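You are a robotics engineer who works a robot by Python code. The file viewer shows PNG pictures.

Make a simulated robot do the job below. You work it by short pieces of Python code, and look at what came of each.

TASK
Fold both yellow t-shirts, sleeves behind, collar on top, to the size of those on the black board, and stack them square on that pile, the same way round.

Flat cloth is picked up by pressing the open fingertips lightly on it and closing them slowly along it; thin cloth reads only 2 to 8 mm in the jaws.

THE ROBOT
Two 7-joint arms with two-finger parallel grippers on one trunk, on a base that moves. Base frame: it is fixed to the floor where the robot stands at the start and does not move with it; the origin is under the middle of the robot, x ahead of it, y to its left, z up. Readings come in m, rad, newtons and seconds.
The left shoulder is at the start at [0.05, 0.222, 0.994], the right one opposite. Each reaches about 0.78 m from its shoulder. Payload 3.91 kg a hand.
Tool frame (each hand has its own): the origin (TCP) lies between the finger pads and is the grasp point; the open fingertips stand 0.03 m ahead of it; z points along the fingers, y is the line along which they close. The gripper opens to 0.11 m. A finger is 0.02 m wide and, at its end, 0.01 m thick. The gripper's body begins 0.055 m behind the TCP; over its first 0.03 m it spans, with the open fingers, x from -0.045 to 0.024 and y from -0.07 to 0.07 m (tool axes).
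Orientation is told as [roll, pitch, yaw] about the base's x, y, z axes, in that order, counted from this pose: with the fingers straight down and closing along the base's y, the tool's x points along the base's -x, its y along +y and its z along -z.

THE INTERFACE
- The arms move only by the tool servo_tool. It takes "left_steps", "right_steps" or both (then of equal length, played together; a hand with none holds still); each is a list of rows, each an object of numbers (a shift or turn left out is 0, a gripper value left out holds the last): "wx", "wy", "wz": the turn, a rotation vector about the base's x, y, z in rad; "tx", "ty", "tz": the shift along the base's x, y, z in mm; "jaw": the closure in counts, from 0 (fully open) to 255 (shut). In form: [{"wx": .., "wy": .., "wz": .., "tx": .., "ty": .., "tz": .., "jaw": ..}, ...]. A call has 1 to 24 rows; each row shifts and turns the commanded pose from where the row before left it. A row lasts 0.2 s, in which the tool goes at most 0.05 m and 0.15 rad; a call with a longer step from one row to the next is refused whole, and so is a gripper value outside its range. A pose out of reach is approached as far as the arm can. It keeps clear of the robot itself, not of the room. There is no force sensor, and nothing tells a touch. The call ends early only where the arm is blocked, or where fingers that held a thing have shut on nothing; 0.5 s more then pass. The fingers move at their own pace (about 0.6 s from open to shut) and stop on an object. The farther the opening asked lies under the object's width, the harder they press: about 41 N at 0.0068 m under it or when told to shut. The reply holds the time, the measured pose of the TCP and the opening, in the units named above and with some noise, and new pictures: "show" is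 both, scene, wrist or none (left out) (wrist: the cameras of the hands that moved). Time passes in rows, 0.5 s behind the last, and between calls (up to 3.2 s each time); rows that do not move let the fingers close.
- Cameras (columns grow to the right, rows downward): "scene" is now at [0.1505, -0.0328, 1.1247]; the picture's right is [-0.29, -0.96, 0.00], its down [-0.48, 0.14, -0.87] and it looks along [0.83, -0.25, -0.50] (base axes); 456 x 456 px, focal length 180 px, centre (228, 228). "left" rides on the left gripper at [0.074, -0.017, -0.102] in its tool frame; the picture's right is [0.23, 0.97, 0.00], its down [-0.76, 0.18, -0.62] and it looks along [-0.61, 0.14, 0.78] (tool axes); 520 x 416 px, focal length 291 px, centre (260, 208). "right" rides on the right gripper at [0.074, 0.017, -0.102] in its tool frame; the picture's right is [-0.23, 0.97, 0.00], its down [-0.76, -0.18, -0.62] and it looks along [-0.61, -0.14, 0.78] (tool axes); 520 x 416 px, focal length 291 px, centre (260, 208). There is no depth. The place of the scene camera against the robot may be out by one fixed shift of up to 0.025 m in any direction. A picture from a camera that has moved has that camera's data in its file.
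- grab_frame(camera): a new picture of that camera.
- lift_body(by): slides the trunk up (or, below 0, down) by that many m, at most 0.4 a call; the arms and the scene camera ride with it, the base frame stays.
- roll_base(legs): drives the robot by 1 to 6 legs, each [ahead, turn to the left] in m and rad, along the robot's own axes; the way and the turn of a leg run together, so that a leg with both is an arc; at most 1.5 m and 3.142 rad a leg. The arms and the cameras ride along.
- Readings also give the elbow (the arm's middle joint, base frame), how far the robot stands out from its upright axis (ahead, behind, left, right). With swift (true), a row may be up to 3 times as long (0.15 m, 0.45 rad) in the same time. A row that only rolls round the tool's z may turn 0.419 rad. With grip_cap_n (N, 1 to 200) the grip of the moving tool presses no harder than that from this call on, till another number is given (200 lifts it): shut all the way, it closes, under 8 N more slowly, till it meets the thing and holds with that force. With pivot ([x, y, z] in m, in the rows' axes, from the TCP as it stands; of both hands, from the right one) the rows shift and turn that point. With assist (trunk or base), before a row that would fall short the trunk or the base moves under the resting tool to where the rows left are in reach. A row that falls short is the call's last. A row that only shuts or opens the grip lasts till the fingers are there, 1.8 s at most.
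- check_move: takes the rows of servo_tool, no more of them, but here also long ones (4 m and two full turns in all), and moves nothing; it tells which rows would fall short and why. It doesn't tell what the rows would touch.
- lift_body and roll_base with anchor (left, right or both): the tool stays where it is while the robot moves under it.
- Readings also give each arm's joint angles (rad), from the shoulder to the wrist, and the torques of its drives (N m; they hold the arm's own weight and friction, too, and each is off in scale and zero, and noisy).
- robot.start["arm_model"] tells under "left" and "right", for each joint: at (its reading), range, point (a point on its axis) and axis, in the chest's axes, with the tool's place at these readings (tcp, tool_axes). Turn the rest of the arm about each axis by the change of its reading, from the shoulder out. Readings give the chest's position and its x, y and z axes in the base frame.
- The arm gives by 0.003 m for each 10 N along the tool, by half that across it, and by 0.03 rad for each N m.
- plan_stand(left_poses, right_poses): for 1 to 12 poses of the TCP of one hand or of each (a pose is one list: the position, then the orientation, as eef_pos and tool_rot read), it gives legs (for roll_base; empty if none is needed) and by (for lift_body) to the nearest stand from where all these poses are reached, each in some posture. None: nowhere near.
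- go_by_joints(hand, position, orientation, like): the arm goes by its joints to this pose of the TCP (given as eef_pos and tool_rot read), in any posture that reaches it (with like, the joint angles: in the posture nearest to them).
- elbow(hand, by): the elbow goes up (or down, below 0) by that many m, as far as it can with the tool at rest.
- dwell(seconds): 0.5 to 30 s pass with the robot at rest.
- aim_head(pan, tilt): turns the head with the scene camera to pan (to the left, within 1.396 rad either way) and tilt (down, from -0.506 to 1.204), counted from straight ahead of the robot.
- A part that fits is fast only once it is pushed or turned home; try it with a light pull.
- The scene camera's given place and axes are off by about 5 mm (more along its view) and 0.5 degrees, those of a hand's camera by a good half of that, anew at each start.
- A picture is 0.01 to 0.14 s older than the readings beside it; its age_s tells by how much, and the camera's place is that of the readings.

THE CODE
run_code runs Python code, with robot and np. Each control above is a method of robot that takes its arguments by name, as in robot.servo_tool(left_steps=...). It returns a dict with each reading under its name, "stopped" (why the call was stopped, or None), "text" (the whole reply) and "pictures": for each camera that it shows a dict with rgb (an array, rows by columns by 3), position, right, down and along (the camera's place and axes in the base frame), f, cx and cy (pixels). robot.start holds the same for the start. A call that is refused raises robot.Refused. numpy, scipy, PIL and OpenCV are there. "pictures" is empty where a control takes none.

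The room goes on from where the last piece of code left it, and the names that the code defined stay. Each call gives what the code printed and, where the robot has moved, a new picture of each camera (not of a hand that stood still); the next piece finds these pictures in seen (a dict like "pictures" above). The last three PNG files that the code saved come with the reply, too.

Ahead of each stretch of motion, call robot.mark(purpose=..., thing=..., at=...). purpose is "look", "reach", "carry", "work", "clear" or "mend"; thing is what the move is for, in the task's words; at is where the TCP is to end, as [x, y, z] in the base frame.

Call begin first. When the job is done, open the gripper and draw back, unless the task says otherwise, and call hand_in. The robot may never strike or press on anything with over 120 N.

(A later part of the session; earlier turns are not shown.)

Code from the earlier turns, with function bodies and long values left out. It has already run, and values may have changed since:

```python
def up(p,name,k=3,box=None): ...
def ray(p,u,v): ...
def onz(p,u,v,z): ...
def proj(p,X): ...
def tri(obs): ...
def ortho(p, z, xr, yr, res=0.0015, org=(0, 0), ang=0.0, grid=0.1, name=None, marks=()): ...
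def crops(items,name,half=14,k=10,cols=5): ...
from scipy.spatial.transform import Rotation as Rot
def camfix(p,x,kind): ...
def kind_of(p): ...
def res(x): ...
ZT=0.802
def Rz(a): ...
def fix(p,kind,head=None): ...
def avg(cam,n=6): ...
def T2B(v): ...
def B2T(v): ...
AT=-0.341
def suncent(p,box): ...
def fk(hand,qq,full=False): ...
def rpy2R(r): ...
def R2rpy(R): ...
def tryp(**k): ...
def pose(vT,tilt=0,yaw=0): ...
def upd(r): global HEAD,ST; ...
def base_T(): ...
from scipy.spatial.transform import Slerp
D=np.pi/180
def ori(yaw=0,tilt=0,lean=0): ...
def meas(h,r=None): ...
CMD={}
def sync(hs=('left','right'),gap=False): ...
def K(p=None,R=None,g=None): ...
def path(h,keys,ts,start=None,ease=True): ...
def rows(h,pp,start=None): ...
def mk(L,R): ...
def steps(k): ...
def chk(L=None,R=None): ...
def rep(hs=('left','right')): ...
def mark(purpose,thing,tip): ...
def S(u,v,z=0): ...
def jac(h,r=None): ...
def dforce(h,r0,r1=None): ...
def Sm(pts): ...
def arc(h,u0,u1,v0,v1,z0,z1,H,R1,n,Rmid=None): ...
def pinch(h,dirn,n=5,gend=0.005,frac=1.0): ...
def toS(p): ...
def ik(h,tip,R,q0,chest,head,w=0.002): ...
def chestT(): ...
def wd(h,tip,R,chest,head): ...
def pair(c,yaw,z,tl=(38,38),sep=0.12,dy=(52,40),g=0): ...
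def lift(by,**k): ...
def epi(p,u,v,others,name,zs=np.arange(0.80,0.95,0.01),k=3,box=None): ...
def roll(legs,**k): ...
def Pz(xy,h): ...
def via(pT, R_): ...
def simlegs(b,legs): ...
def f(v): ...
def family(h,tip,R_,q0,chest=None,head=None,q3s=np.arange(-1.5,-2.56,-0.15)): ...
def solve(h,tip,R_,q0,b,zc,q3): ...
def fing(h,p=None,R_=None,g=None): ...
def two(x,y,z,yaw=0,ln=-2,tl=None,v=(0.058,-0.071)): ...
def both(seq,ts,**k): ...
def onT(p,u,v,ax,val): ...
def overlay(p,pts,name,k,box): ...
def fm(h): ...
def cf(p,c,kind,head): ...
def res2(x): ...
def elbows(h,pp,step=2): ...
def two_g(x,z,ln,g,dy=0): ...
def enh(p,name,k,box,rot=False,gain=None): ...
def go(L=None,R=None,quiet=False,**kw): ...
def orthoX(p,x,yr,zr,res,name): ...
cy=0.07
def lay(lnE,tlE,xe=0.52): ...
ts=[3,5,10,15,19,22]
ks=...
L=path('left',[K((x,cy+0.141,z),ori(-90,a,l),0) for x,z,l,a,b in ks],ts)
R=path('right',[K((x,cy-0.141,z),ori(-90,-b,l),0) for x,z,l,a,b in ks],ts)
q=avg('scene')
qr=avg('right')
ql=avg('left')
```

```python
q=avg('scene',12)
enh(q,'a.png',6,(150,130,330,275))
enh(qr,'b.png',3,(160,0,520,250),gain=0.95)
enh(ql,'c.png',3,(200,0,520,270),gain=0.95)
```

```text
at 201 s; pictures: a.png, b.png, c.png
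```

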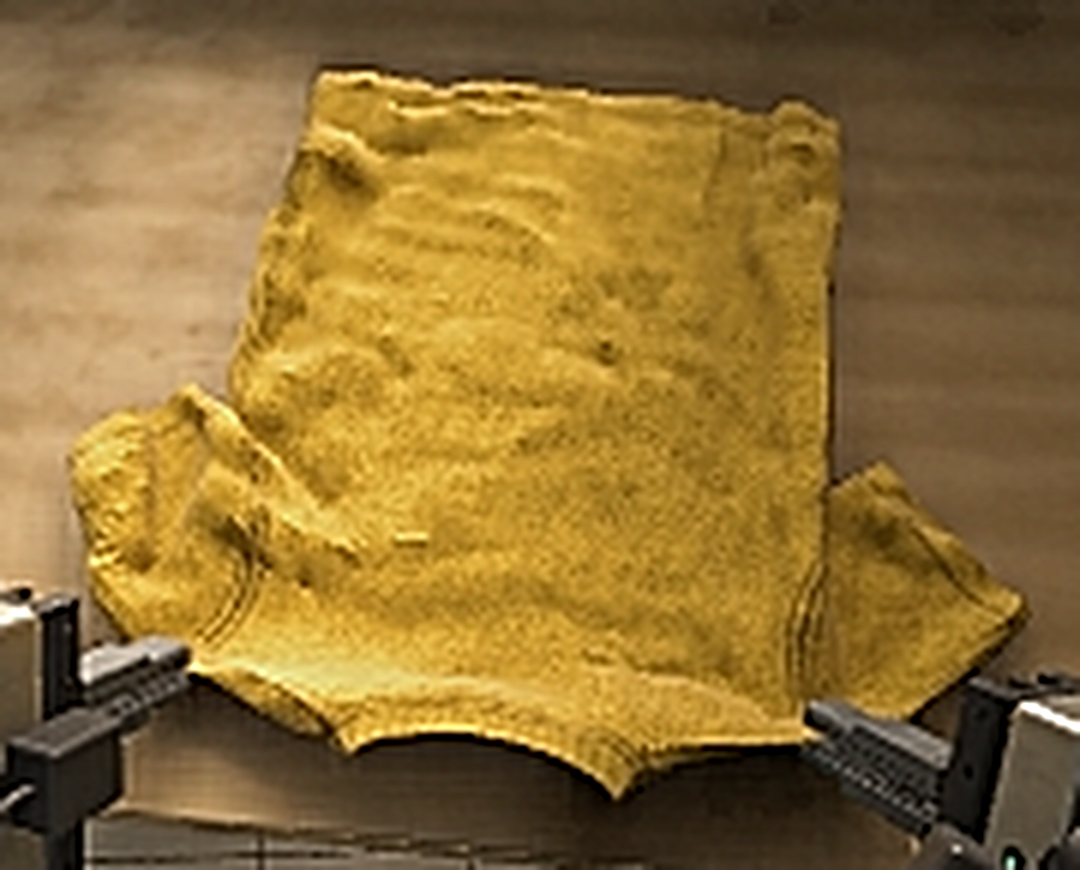

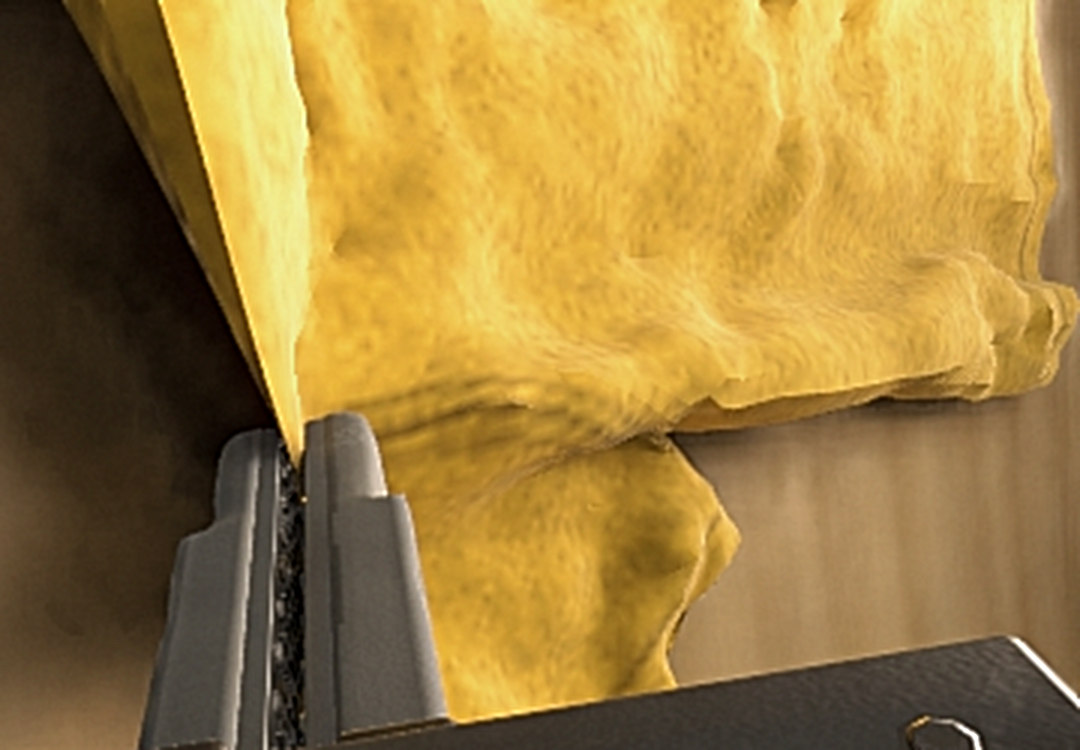

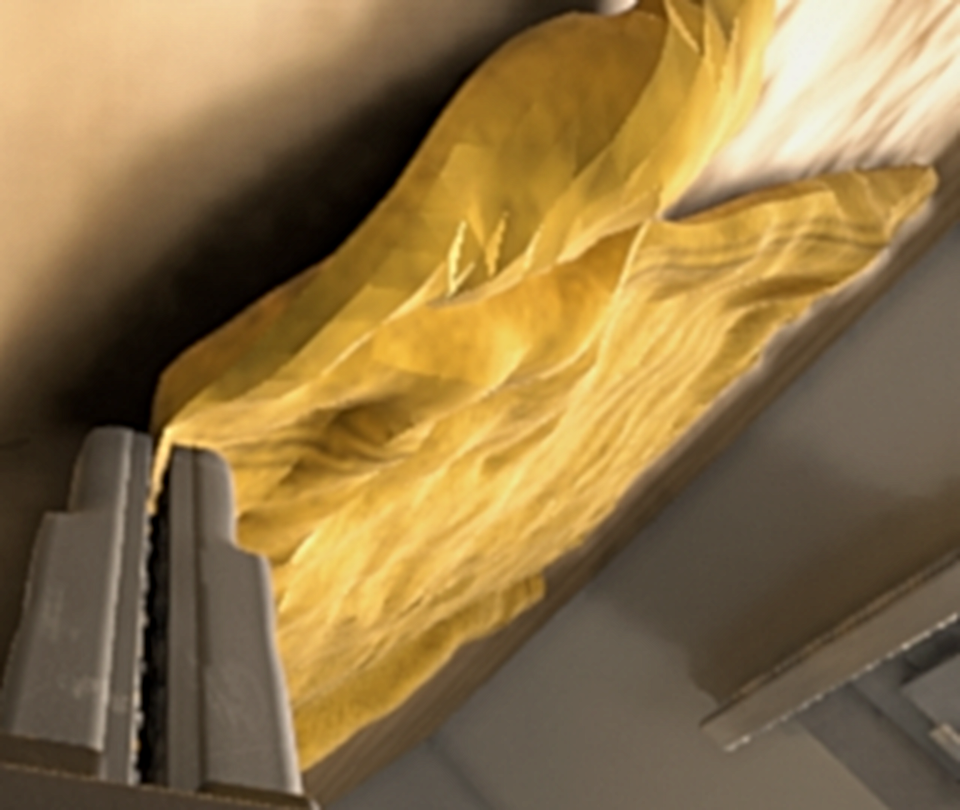

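```python
def caps(h,tip,R_,pts):
    cam=tip-0.03*R_[:,2]+R_@[0.074,0,-0.102]
    b=tip-0.1*R_[:,2]-0.01*R_[:,0]
    return [(pts[1],pts[3],0.06),(pts[3],pts[5],0.052),(pts[5],tip-0.12*R_[:,2],0.045),(b-0.04*R_[:,1],b+0.04*R_[:,1],0.04),(cam,cam,0.03),(tip,tip-0.08*R_[:,2],0.02)]
def cdist(A,B):
    t=np.linspace(0,1,9)[:,None];m=9
    for a0,a1,ra in A:
        for b0,b1,rb in B:
            m=min(m,np.linalg.norm((a0+(a1-a0)*t)[:,None]-(b0+(b1-b0)*t)[None],axis=-1).min()-ra-rb)
    return m
QN={'left':np.array([1.4,0.9,-1.7,1.8,1.2,-1.0,0.0]),'right':np.array([1.4,0.8,-1.6,1.7,-0.9,1.1,-1.5])}
def stance(bx,by,hd,cz,seq,q0=None):
    ch=np.array([bx,by,cz]);qq=dict(q0 or QN);out=[]
    for pl,pr in seq:
        C={};o=[]
        for h,(p_,R_) in (('left',pl),('right',pr)):
            qq[h],e,pts=ik(h,np.array(p_),R_,qq[h],ch,hd*D);C[h]=caps(h,np.array(p_),R_,pts)
            o+=[round(e,3),round(wd(h,p_,R_,ch,hd*D),2),round(qq[h][3],2)]
        out.append(tuple(map(float,o+[round(cdist(C['left'],C['right']),3),round(pts[3][1],2)])))
    return out,qq
seq=[(((0.63,0.27,ZT),ori(0,0,0)),((0.903,0.195,ZT),ori(0,33,0))),
     (((0.615,0.17,ZT+0.09),ori(0,0,15)),((0.903,0.16,ZT+0.03),ori(0,33,15))),
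     (((0.605,0.063,ZT+0.02),ori(0,0,30)),((0.903,0.135,ZT+0.017),ori(0,33,35)))]
for bx,hd in [(0.256,6),(0.256,16),(0.25,22),(0.24,28)]:
    for cz in (1.206,1.15):
        o,qq=stance(bx,0.036,hd,cz,seq);print(bx,hd,cz,o)
print(qq)
```

```text
0.256 6 1.206 [(0.0, 0.39, 1.81, 0.036, 0.63, 0.29, 0.064, -0.03), (0.0, 0.38, 1.88, 0.0, 0.57, 0.55, 0.028, -0.08), (0.0, 0.49, 1.32, 0.0, 0.55, 0.82, -0.031, -0.16)]
0.256 6 1.15 [(0.0, 0.37, 1.91, 0.022, 0.61, 0.34, 0.063, -0.02), (0.0, 0.37, 1.93, 0.0, 0.56, 0.77, 0.038, -0.11), (0.0, 0.47, 1.44, 0.0, 0.53, 1.01, -0.017, -0.19)]
0.256 16 1.206 [(0.0, 0.43, 1.64, 0.005, 0.59, 0.15, 0.054, 0.02), (0.0, 0.41, 1.71, 0.0, 0.54, 0.96, 0.043, -0.09), (0.0, 0.51, 1.14, 0.0, 0.52, 1.12, 0.015, -0.18)]
0.256 16 1.15 [(0.0, 0.41, 1.74, 0.0, 0.57, 0.55, 0.064, -0.01), (0.0, 0.4, 1.76, 0.0, 0.52, 1.1, 0.05, -0.11), (0.0, 0.5, 1.26, 0.0, 0.49, 1.28, 0.019, -0.2)]
0.25 22 1.206 [(0.0, 0.46, 1.5, 0.0, 0.58, 0.54, 0.064, -0.0), (0.0, 0.44, 1.58, 0.0, 0.52, 1.1, 0.05, -0.1), (0.013, 0.53, 1.12, 0.0, 0.5, 1.23, 0.034, -0.19)]
0.25 22 1.15 [(0.0, 0.44, 1.6, 0.0, 0.56, 0.79, 0.067, -0.03), (0.0, 0.43, 1.63, 0.0, 0.5, 1.23, 0.057, -0.12), (0.011, 0.52, 1.22, 0.0, 0.48, 1.38, 0.036, -0.2)]
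0.24 28 1.206 [(0.0, 0.49, 1.32, 0.0, 0.56, 0.74, 0.067, -0.01), (0.0, 0.47, 1.43, 0.0, 0.51, 1.2, 0.054, -0.11), (0.038, 0.56, 1.18, 0.0, 0.49, 1.31, 0.065, -0.19)]
0.24 28 1.15 [(0.0, 0.47, 1.43, 0.0, 0.54, 0.93, 0.067, -0.03), (0.0, 0.46, 1.48, 0.0, 0.49, 1.32, 0.061, -0.12), (0.037, 0.54, 1.27, 0.0, 0.46, 1.45, 0.067, -0.2)]
{'left': array([ 1.064 , -0.3814, -1.5717,  1.2718,  0.8241, -1.9614,  1.0854]), 'right': array([ 1.3938,  0.769 , -1.9131,  1.4527, -2.4761,  0.4862, -1.1181])}
at 201 s; pictures: none, as the robot has not moved
```

```python
bx,by,hd=base_T();dth=22*D-hd
def pre(p,R_,dth=dth,dx=-0.006):
    c0=np.array([bx,by,0]);c1=c0+dx*np.array([np.cos(hd),np.sin(hd),0])
    return Rz(-dth)@(np.array(p)-c1)+c0,Rz(-dth)@R_
pl=pre((0.60,0.29,0.915),ori(0,12,0));pr=pre((0.835,0.16,0.90),ori(0,35,0))
print(pl[0],pr[0])
a=CMD['left'];b=CMD['right']
def mid(Ra,Rb,t): return Slerp([0,1],Rot.from_matrix([Ra,Rb]))(t).as_matrix()
L=path('left',[K(a[0]+[0,0,0.004],None,0.018),K((0.512,0.228,0.838),ori(-90,22,40),0.018),K((0.555,0.24,0.885),mid(ori(-90,22,40),pl[1],0.35),0.025),K(pl[0],pl[1],0.036)],[2,4,9,18])
R=path('right',[K(b[0]+[0,0,0.004],None,0.018),K((0.513,-0.09,0.837),ori(-90,-33,40),0.018),K((0.60,-0.10,0.885),mid(ori(-90,-33,40),pr[1],0.33),0.025),K(pr[0],pr[1],0.036)],[2,4,9,18])
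chk(L,R);elbows('right',R,2);elbows('left',L,2)
```

```text
[0.6627 0.184  0.915 ] [ 0.8526 -0.0059  0.9   ]
{'left_steps': (np.float64(18.7), np.float64(0.133), 18), 'right_steps': (np.float64(37.6), np.float64(0.135), 18)}
left hand would fall short: row 6, 7, 8, 9 (row 6: joint 4 at its end (1 is at the shoulder); short by 0.004 m and 0.017 rad; another posture of the arm reaches the last pose; with assist the robot looks for a place from which the rows are in reach)
right hand would fall short: row 6, 7, 8 (row 6: joint 4 at its end (1 is at the shoulder); short by 0.01 m and 0.052 rad; another posture of the arm reaches the last pose; with assist the robot looks for a place from which the rows are in reach)
right [(0.0, -0.324, -0.174, 2.41), (0.0, -0.376, -0.21, 2.45), (0.01, -0.385, -0.209, 2.49), (0.016, -0.39, -0.193, 2.49), (0.0, -0.37, -0.162, 2.47), (0.0, -0.326, -0.114, 2.27), (0.0, -0.277, -0.056, 1.97), (0.0, -0.242, -0.004, 1.66), (0.0, -0.211, 0.029, 1.44)]
left [(0.0, 0.531, 0.275, 2.4), (0.0, 0.55, 0.31, 2.45), (0.007, 0.552, 0.308, 2.49), (0.018, 0.549, 0.299, 2.49), (0.011, 0.54, 0.278, 2.49), (0.0, 0.523, 0.251, 2.44), (0.0, 0.499, 0.227, 2.29), (0.0, 0.475, 0.208, 2.13), (0.0, 0.46, 0.197, 2.02)]
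at 201 s; pictures: scene
```

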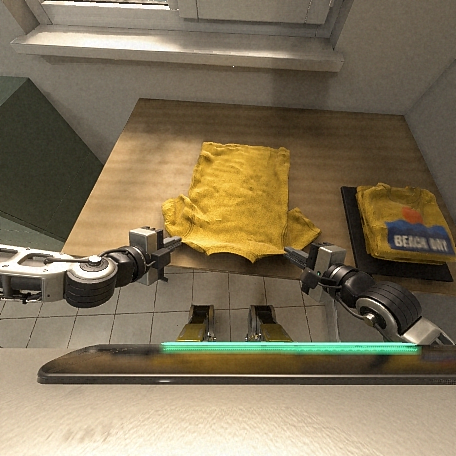

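```python
L=path('left',[K(a[0]+[0,0,0.004],None,0.018),K((0.514,0.233,0.836),ori(-90,26,38),0.018),K((0.57,0.262,0.875),ori(-72,36,14),0.025),K(pl[0],pl[1],0.036)],[2,4,9,18])
R=path('right',[K(b[0]+[0,0,0.004],None,0.018),K((0.516,-0.095,0.835),ori(-90,-37,38),0.018),K((0.60,-0.125,0.872),ori(-84,-36,24),0.025),K(pr[0],pr[1],0.036)],[2,4,8,20])
L=L+[L[-1]]*2
chk(L,R);elbows('right',R,2);elbows('left',L,2)
```

```text
{'left_steps': (np.float64(19.5), np.float64(0.153), 20), 'right_steps': (np.float64(32.1), np.float64(0.156), 20)}
every row is in reach
right [(0.0, -0.324, -0.174, 2.41), (0.0, -0.407, -0.227, 2.4), (0.0, -0.442, -0.25, 2.41), (0.0, -0.447, -0.261, 2.28), (0.0, -0.424, -0.232, 2.21), (0.0, -0.382, -0.18, 2.1), (0.0, -0.333, -0.117, 1.94), (0.0, -0.287, -0.055, 1.75), (0.0, -0.247, -0.004, 1.57), (0.0, -0.219, 0.029, 1.44)]
left [(0.0, 0.531, 0.275, 2.4), (0.0, 0.554, 0.329, 2.4), (0.0, 0.557, 0.349, 2.4), (0.0, 0.558, 0.366, 2.33), (0.0, 0.555, 0.358, 2.3), (0.0, 0.542, 0.317, 2.31), (0.0, 0.514, 0.267, 2.24), (0.0, 0.478, 0.224, 2.12), (0.0, 0.453, 0.197, 2.02), (0.0, 0.453, 0.197, 2.02)]
at 201 s; pictures: scene
```

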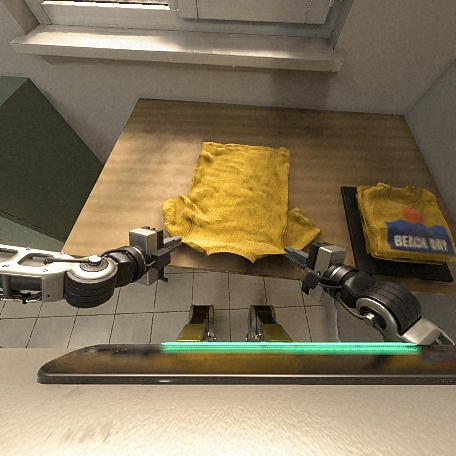

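```python
def clr(pp):
    "lowest clearance of gripper body, camera and wrist over table / pile (mm)"
    out=[]
    for p_,R_,g in pp:
        P=[p_-d*R_[:,2]+x*R_[:,0]+y*R_[:,1] for d in (0.085,0.115) for x in (-0.045,0.024) for y in (-0.07,0.07)]
        cam=p_-0.03*R_[:,2]+R_@[0.074,0,-0.102];P+=[cam-[0,0,0.03],p_-0.22*R_[:,2]-[0,0,0.055]]
        out.append(min(a[2]-(0.875 if (0.5<a[0]<0.78 and a[1]<-0.25) else ZT if a[0]>0.455 else 0.7) for a in P))
    return int(min(out)*1000)
L=path('left',[K(a[0]+[0,0,0.004],None,0.018),K((0.514,0.233,0.836),ori(-90,26,38),0.018),K((0.57,0.262,0.875),ori(-72,36,14),0.025),K(pl[0],pl[1],0.036)],[2,4,9,21])
R=path('right',[K(b[0]+[0,0,0.004],None,0.018),K((0.516,-0.095,0.835),ori(-90,-37,38),0.018),K((0.60,-0.125,0.872),ori(-84,-36,24),0.025),K(pr[0],pr[1],0.036)],[2,4,8,21])
print(clr(L),clr(R),steps(mk(L,R)))
assert clr(L)>10 and clr(R)>10
mark('clear','second yellow t-shirt: let go of the shoulders',R[3][0])
r=go(L,R)
q=avg('scene',8);qr=avg('right');ql=avg('left')
q0_,qr0_,ql0_=q,qr,ql
_=ortho(q,ZT+0.004,(0.42,1.05),(-0.27,0.40),0.0007,ang=AT,grid=0.05,name='a.png')
enh(ql,'b.png',2,(0,0,520,416),gain=0.95);enh(qr,'c.png',2,(0,0,520,416),gain=0.95)
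```

```text
69 52 {'left_steps': (np.float64(19.4), np.float64(0.116), 21), 'right_steps': (np.float64(32.2), np.float64(0.143), 21)}
t 206.0 chest [0.2573, -0.0544, 1.207]
left tip [0.6622 0.1846 0.9153] err mm [-0.5  0.6  0.3] rot err 0.003 gap 0.0358 q [1.536, 0.682, -1.801, 2.021, 1.251, -1.243, 1.019] tq [12.44, 0.6, 7.11, 1.69, -0.09, 0.16, -0.16] elbow [0.511 0.457 1.194]
right tip [ 0.8527 -0.006   0.9008] err mm [ 0.1 -0.1  0.8] rot err 0.005 gap 0.0353 q [1.115, 0.318, -1.335, 1.433, -2.613, 1.517, -1.689] tq [9.92, -1.08, 3.7, 2.9, -0.38, -0.29, 0.05] elbow [ 0.601 -0.228  1.084]
at 206 s; pictures: scene, right, left, a.png, b.png, c.png
```

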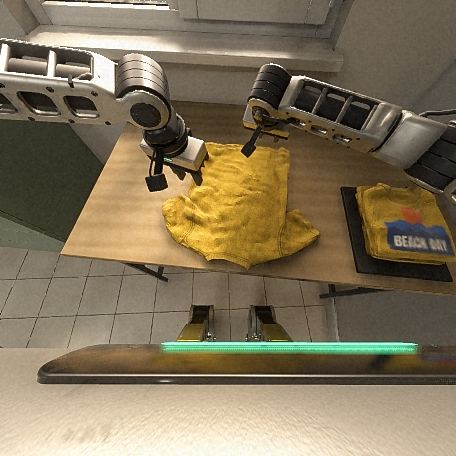

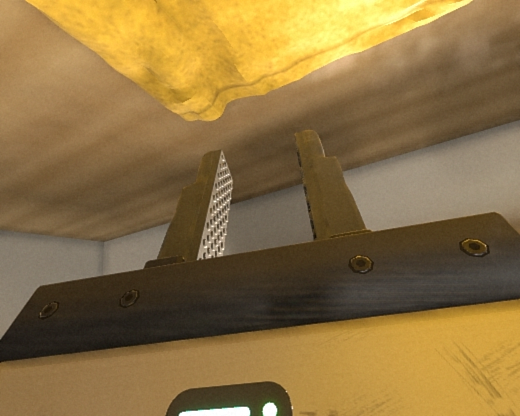

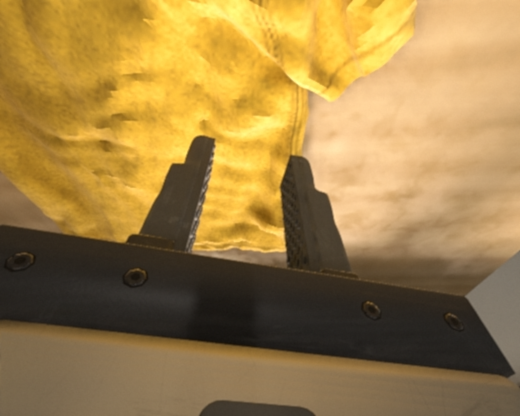

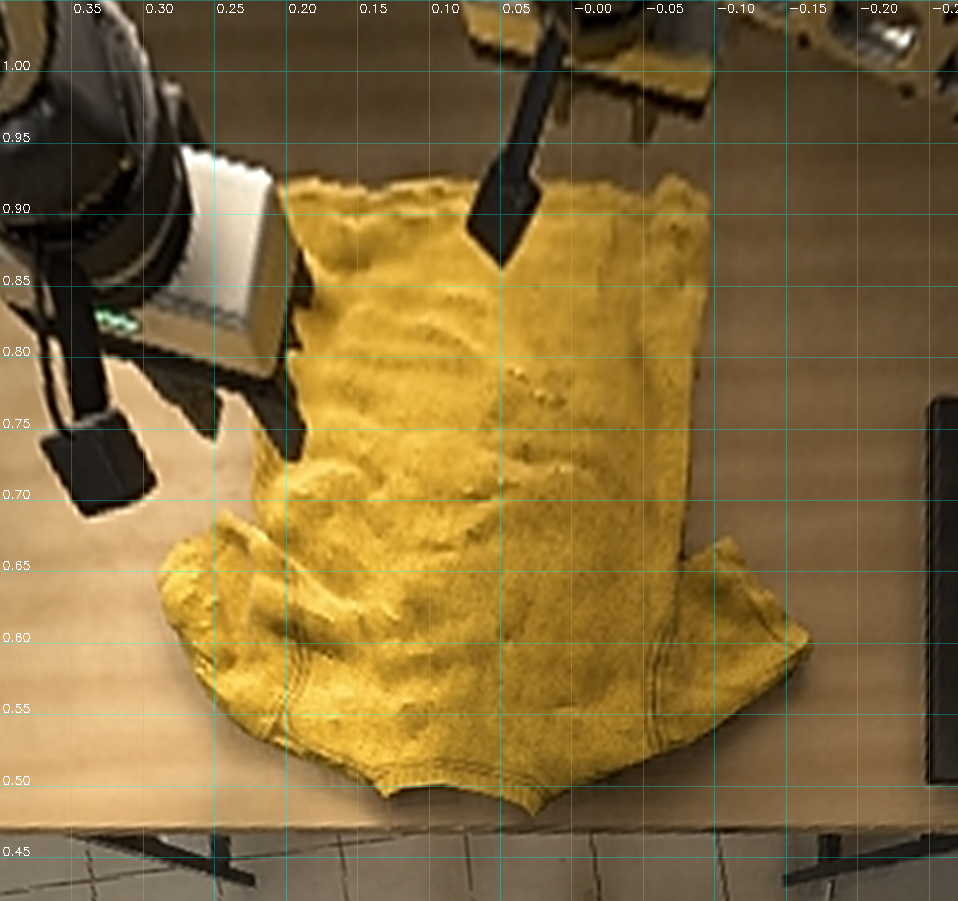

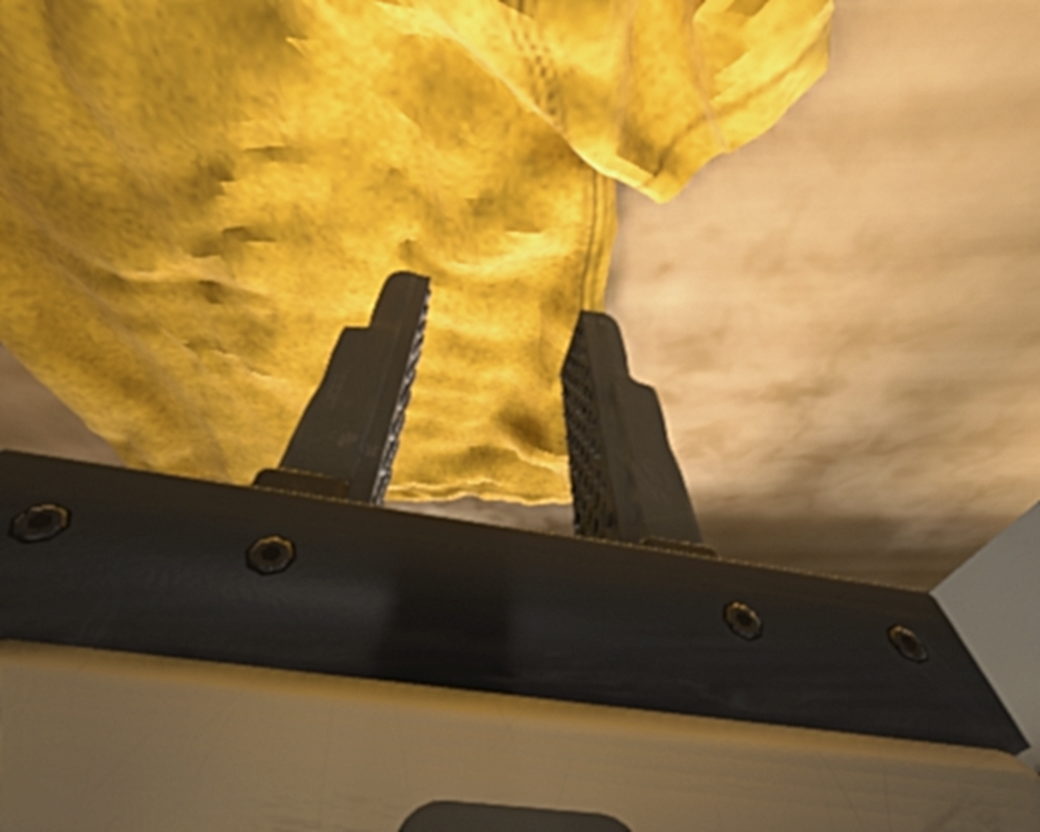

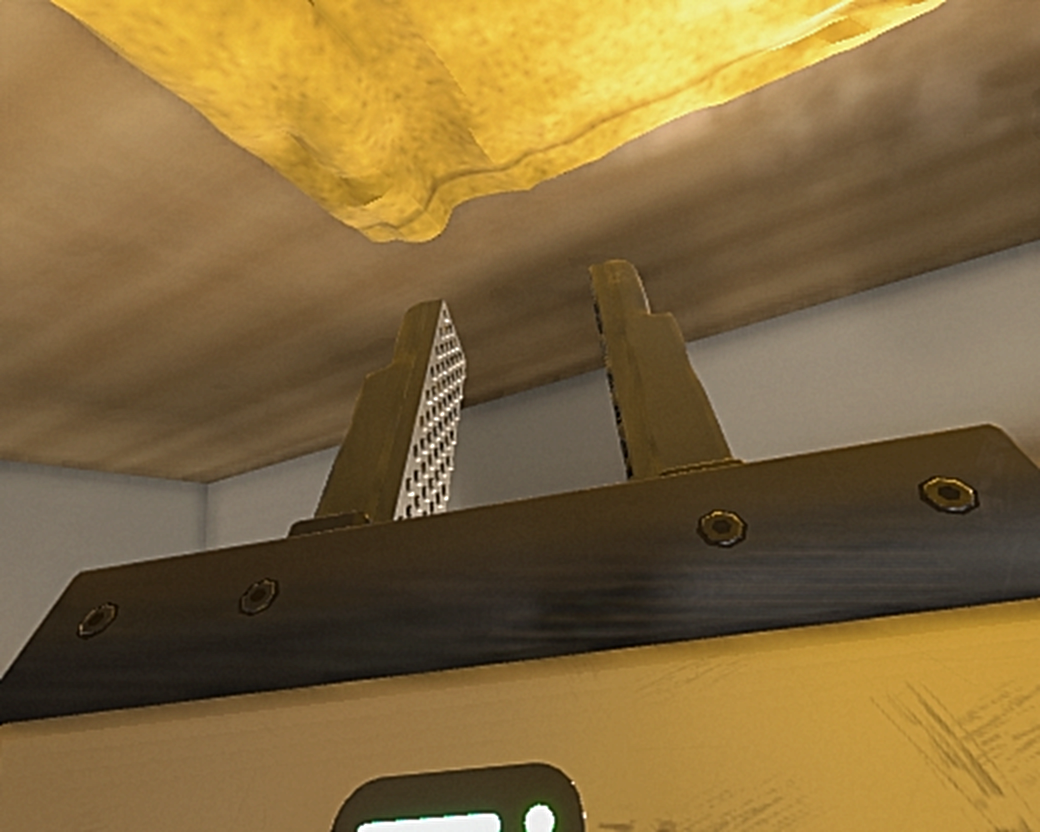

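```python
mark('reach','second yellow t-shirt: left sleeve and hem corner',(0.60,0.29,0.915))
r=roll([[-0.006,dth]])
q=avg('scene',8);qr=avg('right');ql=avg('left')
rep()
enh(ql,'b.png',2,(0,0,520,416),gain=0.95,rot=True);enh(qr,'c.png',2,(0,0,520,416),gain=0.95,rot=True)
_=ortho(q,ZT+0.004,(0.42,1.05),(-0.27,0.40),0.0007,ang=AT,grid=0.05,name='a.png')
```

```text
None [] [0.2521 0.0315 0.383 ] [0.6, 0.29, 0.46, 0.36]
left moved [-61.8 103.5   0.3] 0.0358
right moved [-17.2 162.6   1.4] 0.0353
left tip [0.6009 0.2875 0.9153] err mm [0. 0. 0.] rot err 0.0 gap 0.0358 q [1.536, 0.679, -1.798, 2.018, 1.251, -1.246, 1.025] tq [12.34, -0.14, 7.16, 0.88, -0.04, -0.03, -0.12] elbow [0.381 0.509 1.194]
right tip [0.8354 0.1567 0.9014] err mm [0. 0. 0.] rot err 0.0 gap 0.0353 q [1.117, 0.316, -1.333, 1.433, -2.613, 1.518, -1.689] tq [10.06, -1.24, 3.86, 2.86, -0.4, -0.35, 0.02] elbow [ 0.655 -0.125  1.085]
at 207 s; pictures: scene, right, left, b.png, c.png, a.png
```

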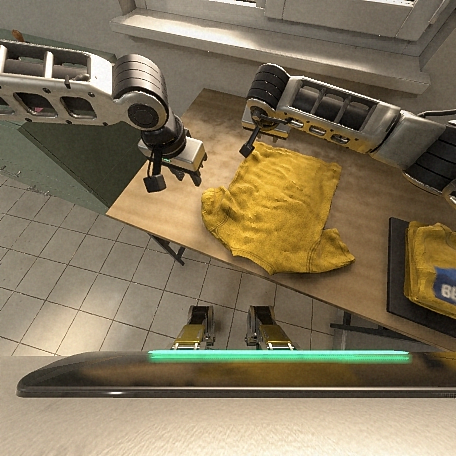

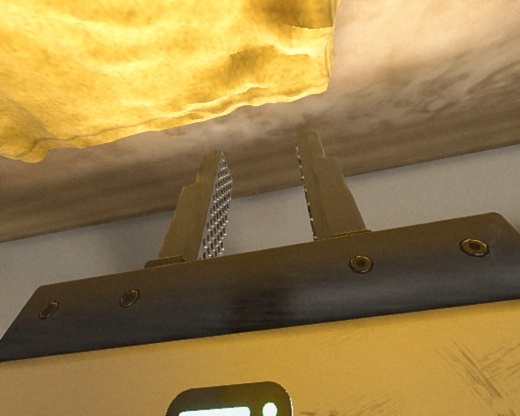

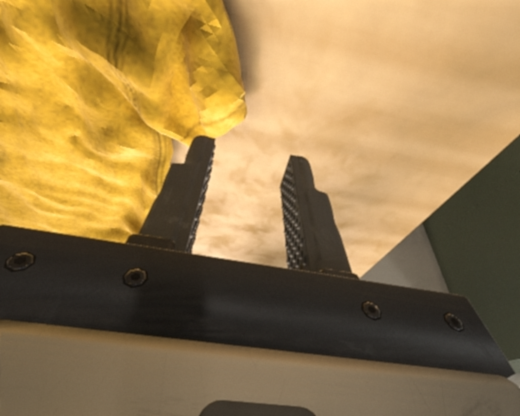

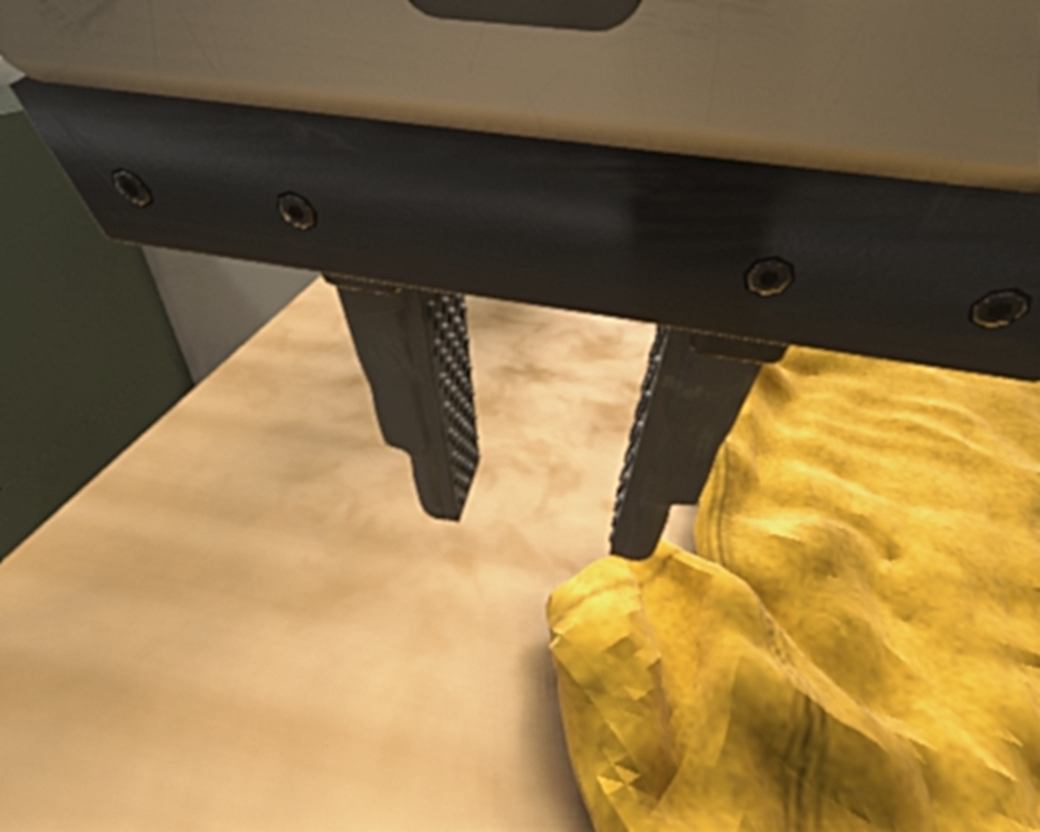

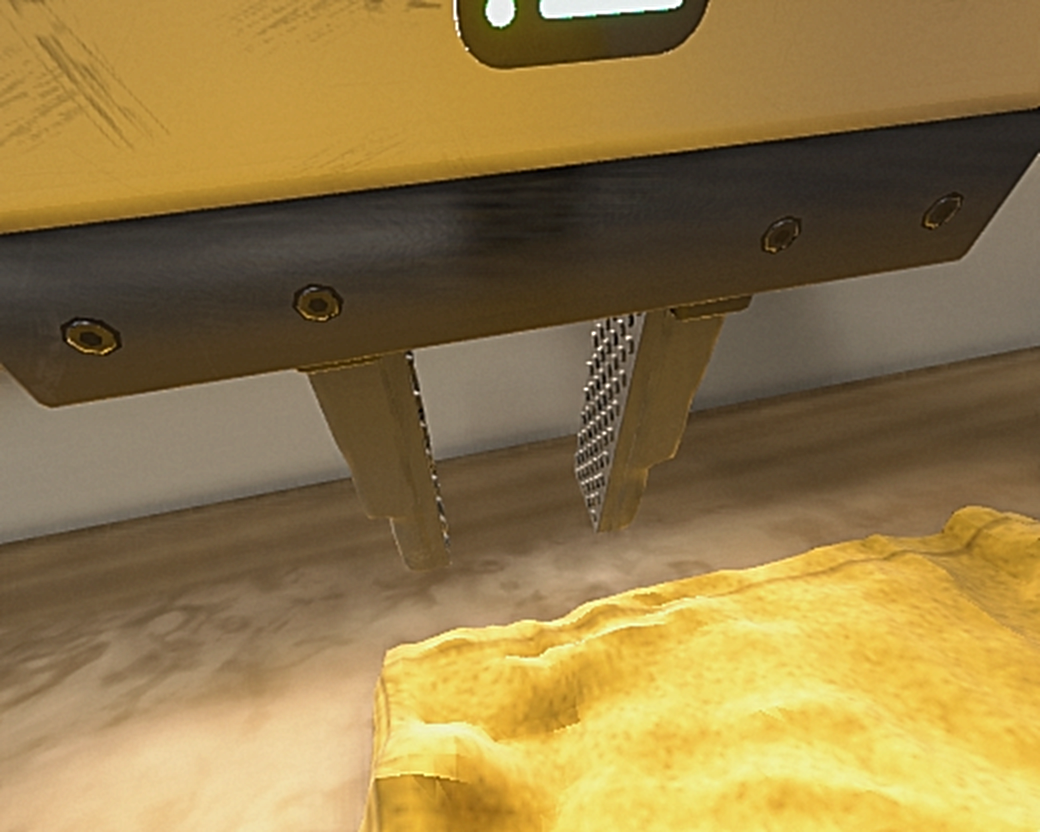

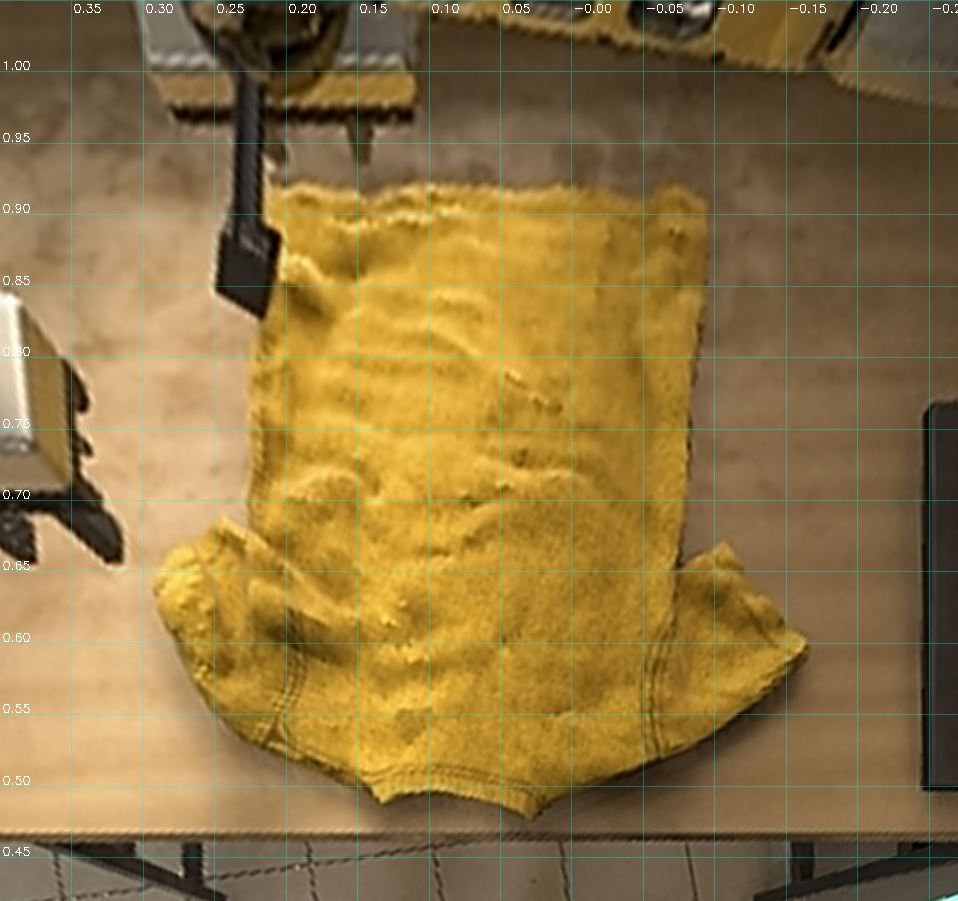

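```python
def dim(p,k=0.85):
    p=dict(p);p['rgb']=(np.asarray(p['rgb'])*k).astype(np.uint8);return p
_=ortho(dim(ql),ZT+0.015,(0.52,0.76),(0.12,0.34),0.0003,ang=AT,grid=0.02,name='a.png')
_=ortho(dim(ql0_),ZT+0.015,(0.52,0.76),(0.12,0.34),0.0003,ang=AT,grid=0.02,name='b.png')
_=ortho(dim(qr),ZT+0.008,(0.78,0.96),(0.02,0.26),0.0003,ang=AT,grid=0.02,name='c.png')
for nm,o in [('cuff bottom',[(ql0_,331,100),(ql,189,145)]),('cuff top',[(ql0_,414,33),(ql,245,118)])]:
    X,e=tri(o);print(nm,np.round(B2T(X),4),np.round(e,4))
```

```text
cuff bottom [0.6904 0.2402 0.8065] [0.0012 0.0012]
cuff top [0.6408 0.2854 0.8165] [0.0003 0.0003]
at 207 s; pictures: a.png, b.png, c.png
```

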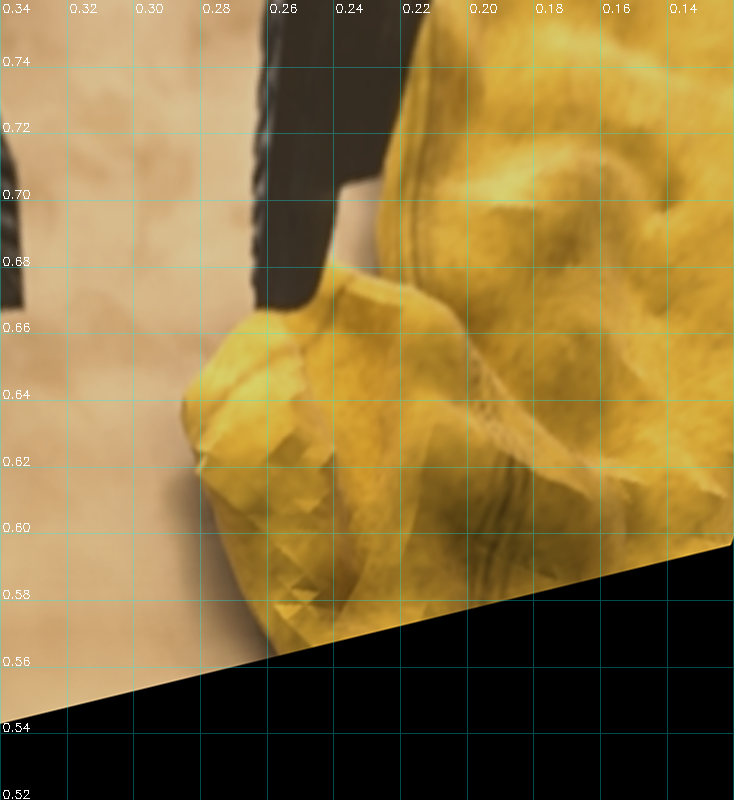

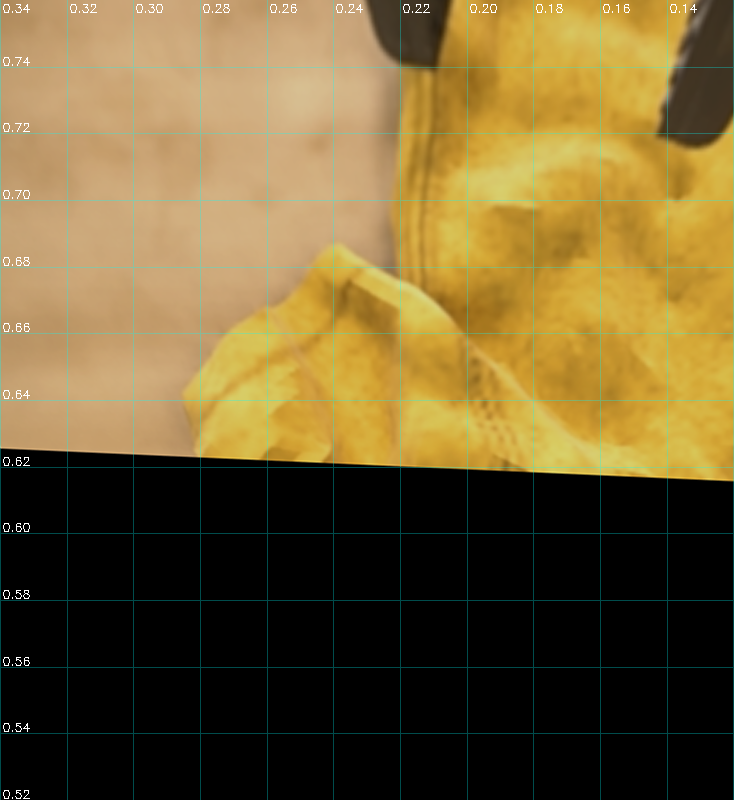

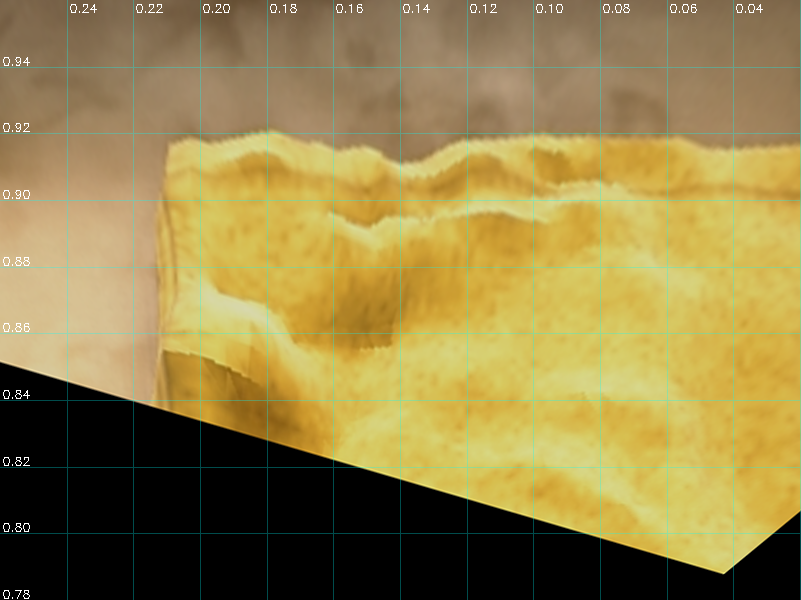

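```python
SO=np.array([0.92,0.064]);SA=np.pi-0.037
Rl=ori(17,8,0);Rr=ori(0,36,0)
pl_=np.array([0.620,0.264,ZT+0.01*np.sin(8*D)-0.0005]);pr_=np.array([0.902,0.1925,ZT+0.01*np.sin(36*D)-0.001])
L=path('left',[K(pl_+[-0.002,0.003,0.04],Rl,0.041),K(pl_+[0,0,0.008],Rl,0.041),K(pl_,Rl,0.041)],[4,7,9])
R=path('right',[K(pr_+[-0.008,-0.002,0.04],Rr,0.030),K(pr_+[0,0,0.008],Rr,0.030),K(pr_,Rr,0.030)],[4,7,9])
chk(L,R);print(clr(L),clr(R))
o,_=stance(*base_T()[:2],base_T()[2]/D,1.207,[((pl_,Rl),(pr_,Rr)),(((0.60,0.17,0.89),ori(-10,8,10)),((0.902,0.157,0.835),ori(0,36,18))),(((0.583,0.052,0.822),ori(-35,8,22)),((0.902,0.132,0.82),ori(0,36,38)))],{h:np.array(ST[h+'_joint angles']) for h in CMD});print(o,_)
```

```text
{'left_steps': (np.float64(22.8), np.float64(0.101), 9), 'right_steps': (np.float64(25.7), np.float64(0.007), 9)}
every row is in reach
81 38
[(0.0, 0.42, 1.69, 0.0, 0.57, 0.63, 0.074, -0.04), (0.0, 0.38, 1.86, 0.0, 0.51, 1.17, 0.082, -0.15), (0.0, 0.43, 1.63, 0.0, 0.5, 1.27, 0.092, -0.21)] {'left': array([ 1.3585, -0.2752, -2.0454,  1.6321,  1.0001, -1.4413,  1.0697]), 'right': array([ 0.8022,  0.5368, -1.1377,  1.267 , -2.6605,  0.5706, -1.5922])}
at 207 s; pictures: scene
```

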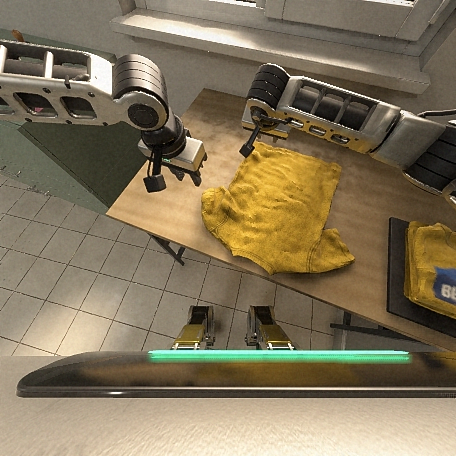

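```python
mark('reach','second yellow t-shirt: left sleeve and hem corner',pl_)
r=go(L,R)
qr=avg('right');ql=avg('left')
enh(ql,'b.png',2,(0,0,520,416),gain=0.95,rot=True);enh(qr,'c.png',2,(0,0,520,416),gain=0.95,rot=True)
```

```text
t 209.6 chest [0.2508, -0.0534, 1.2073]
left tip [0.6198 0.264  0.8035] err mm [-0.2 -0.   0.6] rot err 0.007 gap 0.0398 q [1.295, 0.461, -1.852, 1.705, 1.105, -1.173, 1.307] tq [12.26, -0.13, 6.38, 1.84, -0.04, 0.13, -0.15] elbow [0.419 0.463 1.127]
right tip [0.9014 0.1931 0.8087] err mm [-0.6  0.6  1.8] rot err 0.006 gap 0.0294 q [1.147, 0.01, -1.573, 0.672, -2.499, 1.025, -1.758] tq [9.74, -2.04, 1.5, 1.61, -0.2, -0.17, 0.11] elbow [ 0.63  -0.038  1.085]
at 210 s; pictures: scene, right, left, b.png, c.png
```

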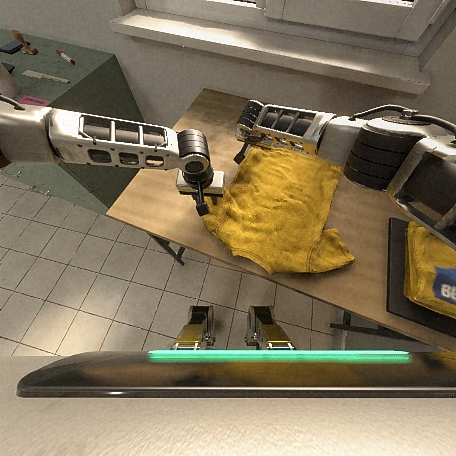

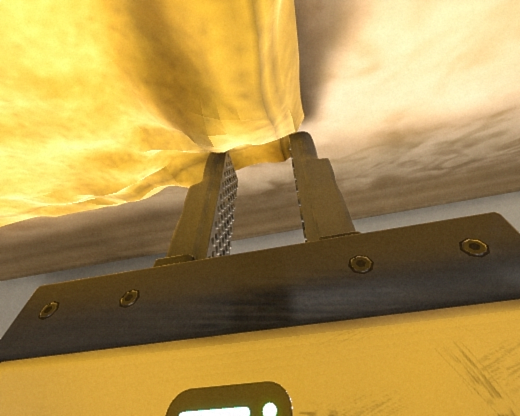

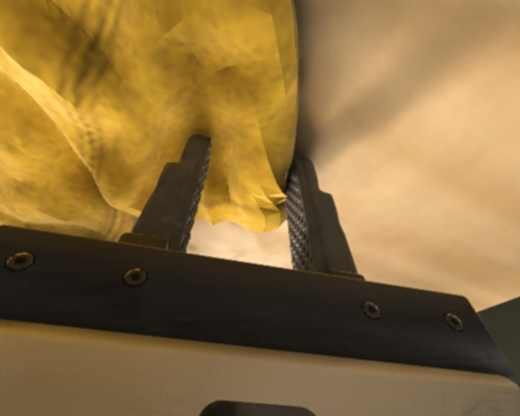

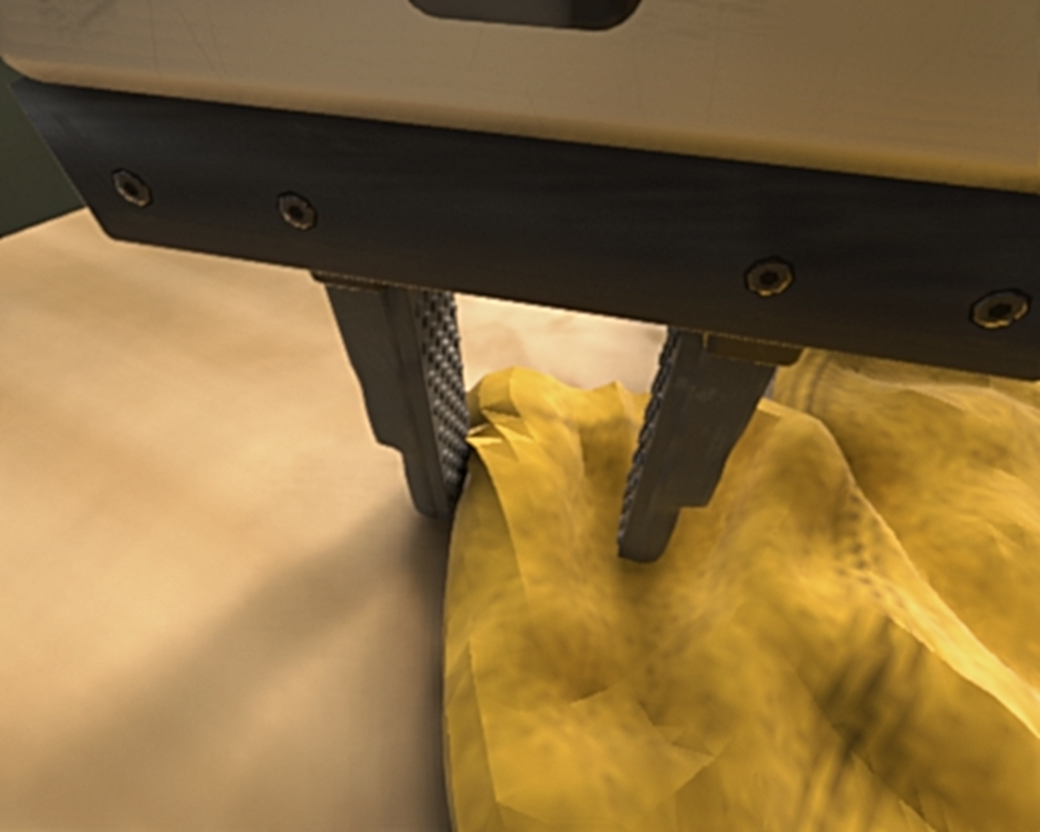

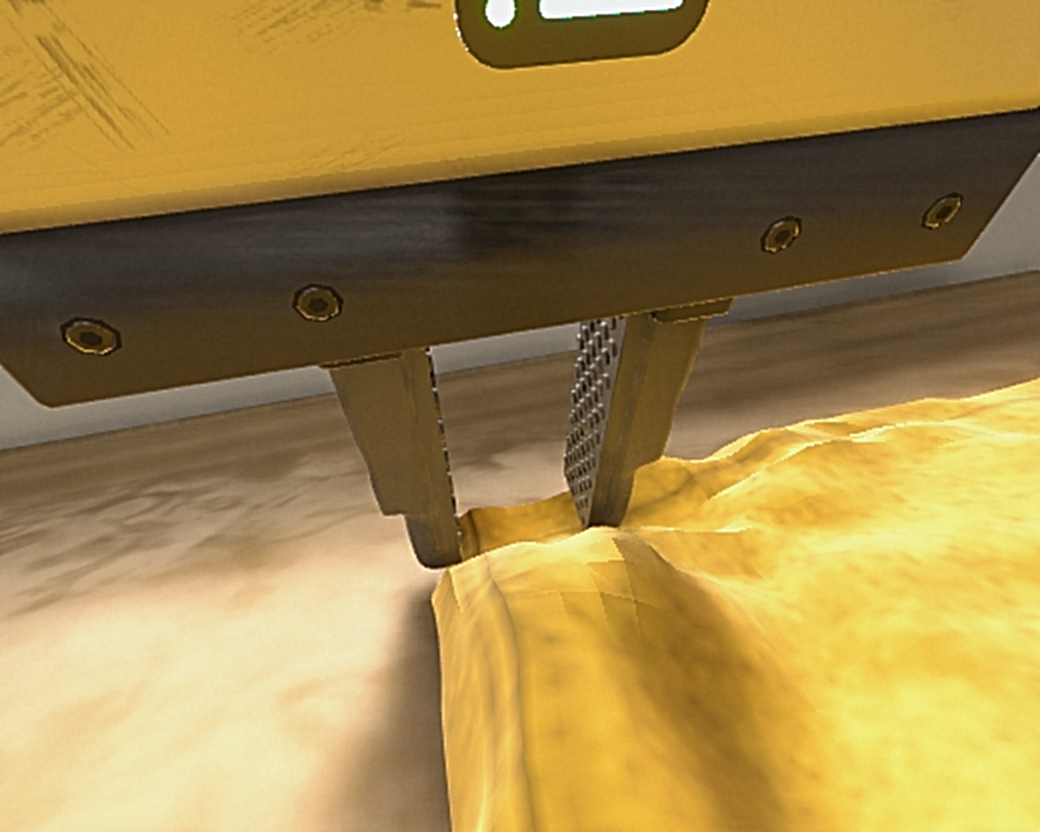

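```python
L=pinch('left',-Rl[:,1]*[1,1,0],5,frac=0.8);R=pinch('right',(0,-1,0),5)
r=go(L,R)
qr=avg('right');ql=avg('left')
enh(ql,'b.png',2,(0,0,520,416),gain=0.95,rot=True);enh(qr,'c.png',2,(0,0,520,416),gain=0.95,rot=True)
print(toS(CMD['left'][0]),toS(CMD['right'][0]))
```

```text
t 211.4 chest [0.2508, -0.0533, 1.2068]
left tip [0.6232 0.251  0.8035] err mm [-1.   0.7  0.6] rot err 0.002 gap 0.0045 q [1.307, 0.415, -1.866, 1.684, 1.124, -1.175, 1.33] tq [12.16, -0.62, 6.19, 2.0, 0.04, 0.2, -0.11] elbow [0.43  0.454 1.128]
right tip [0.9012 0.1806 0.8083] err mm [-0.8  0.6  1.5] rot err 0.007 gap 0.0025 q [1.145, 0.075, -1.581, 0.77, -2.513, 1.045, -1.73] tq [10.34, -1.93, 1.5, 1.06, -0.09, 0.08, 0.07] elbow [ 0.637 -0.055  1.084]
[ 0.3025 -0.1752  0.0009] [ 0.0223 -0.1153  0.0049]
at 211 s; pictures: scene, right, left, b.png, c.png
```

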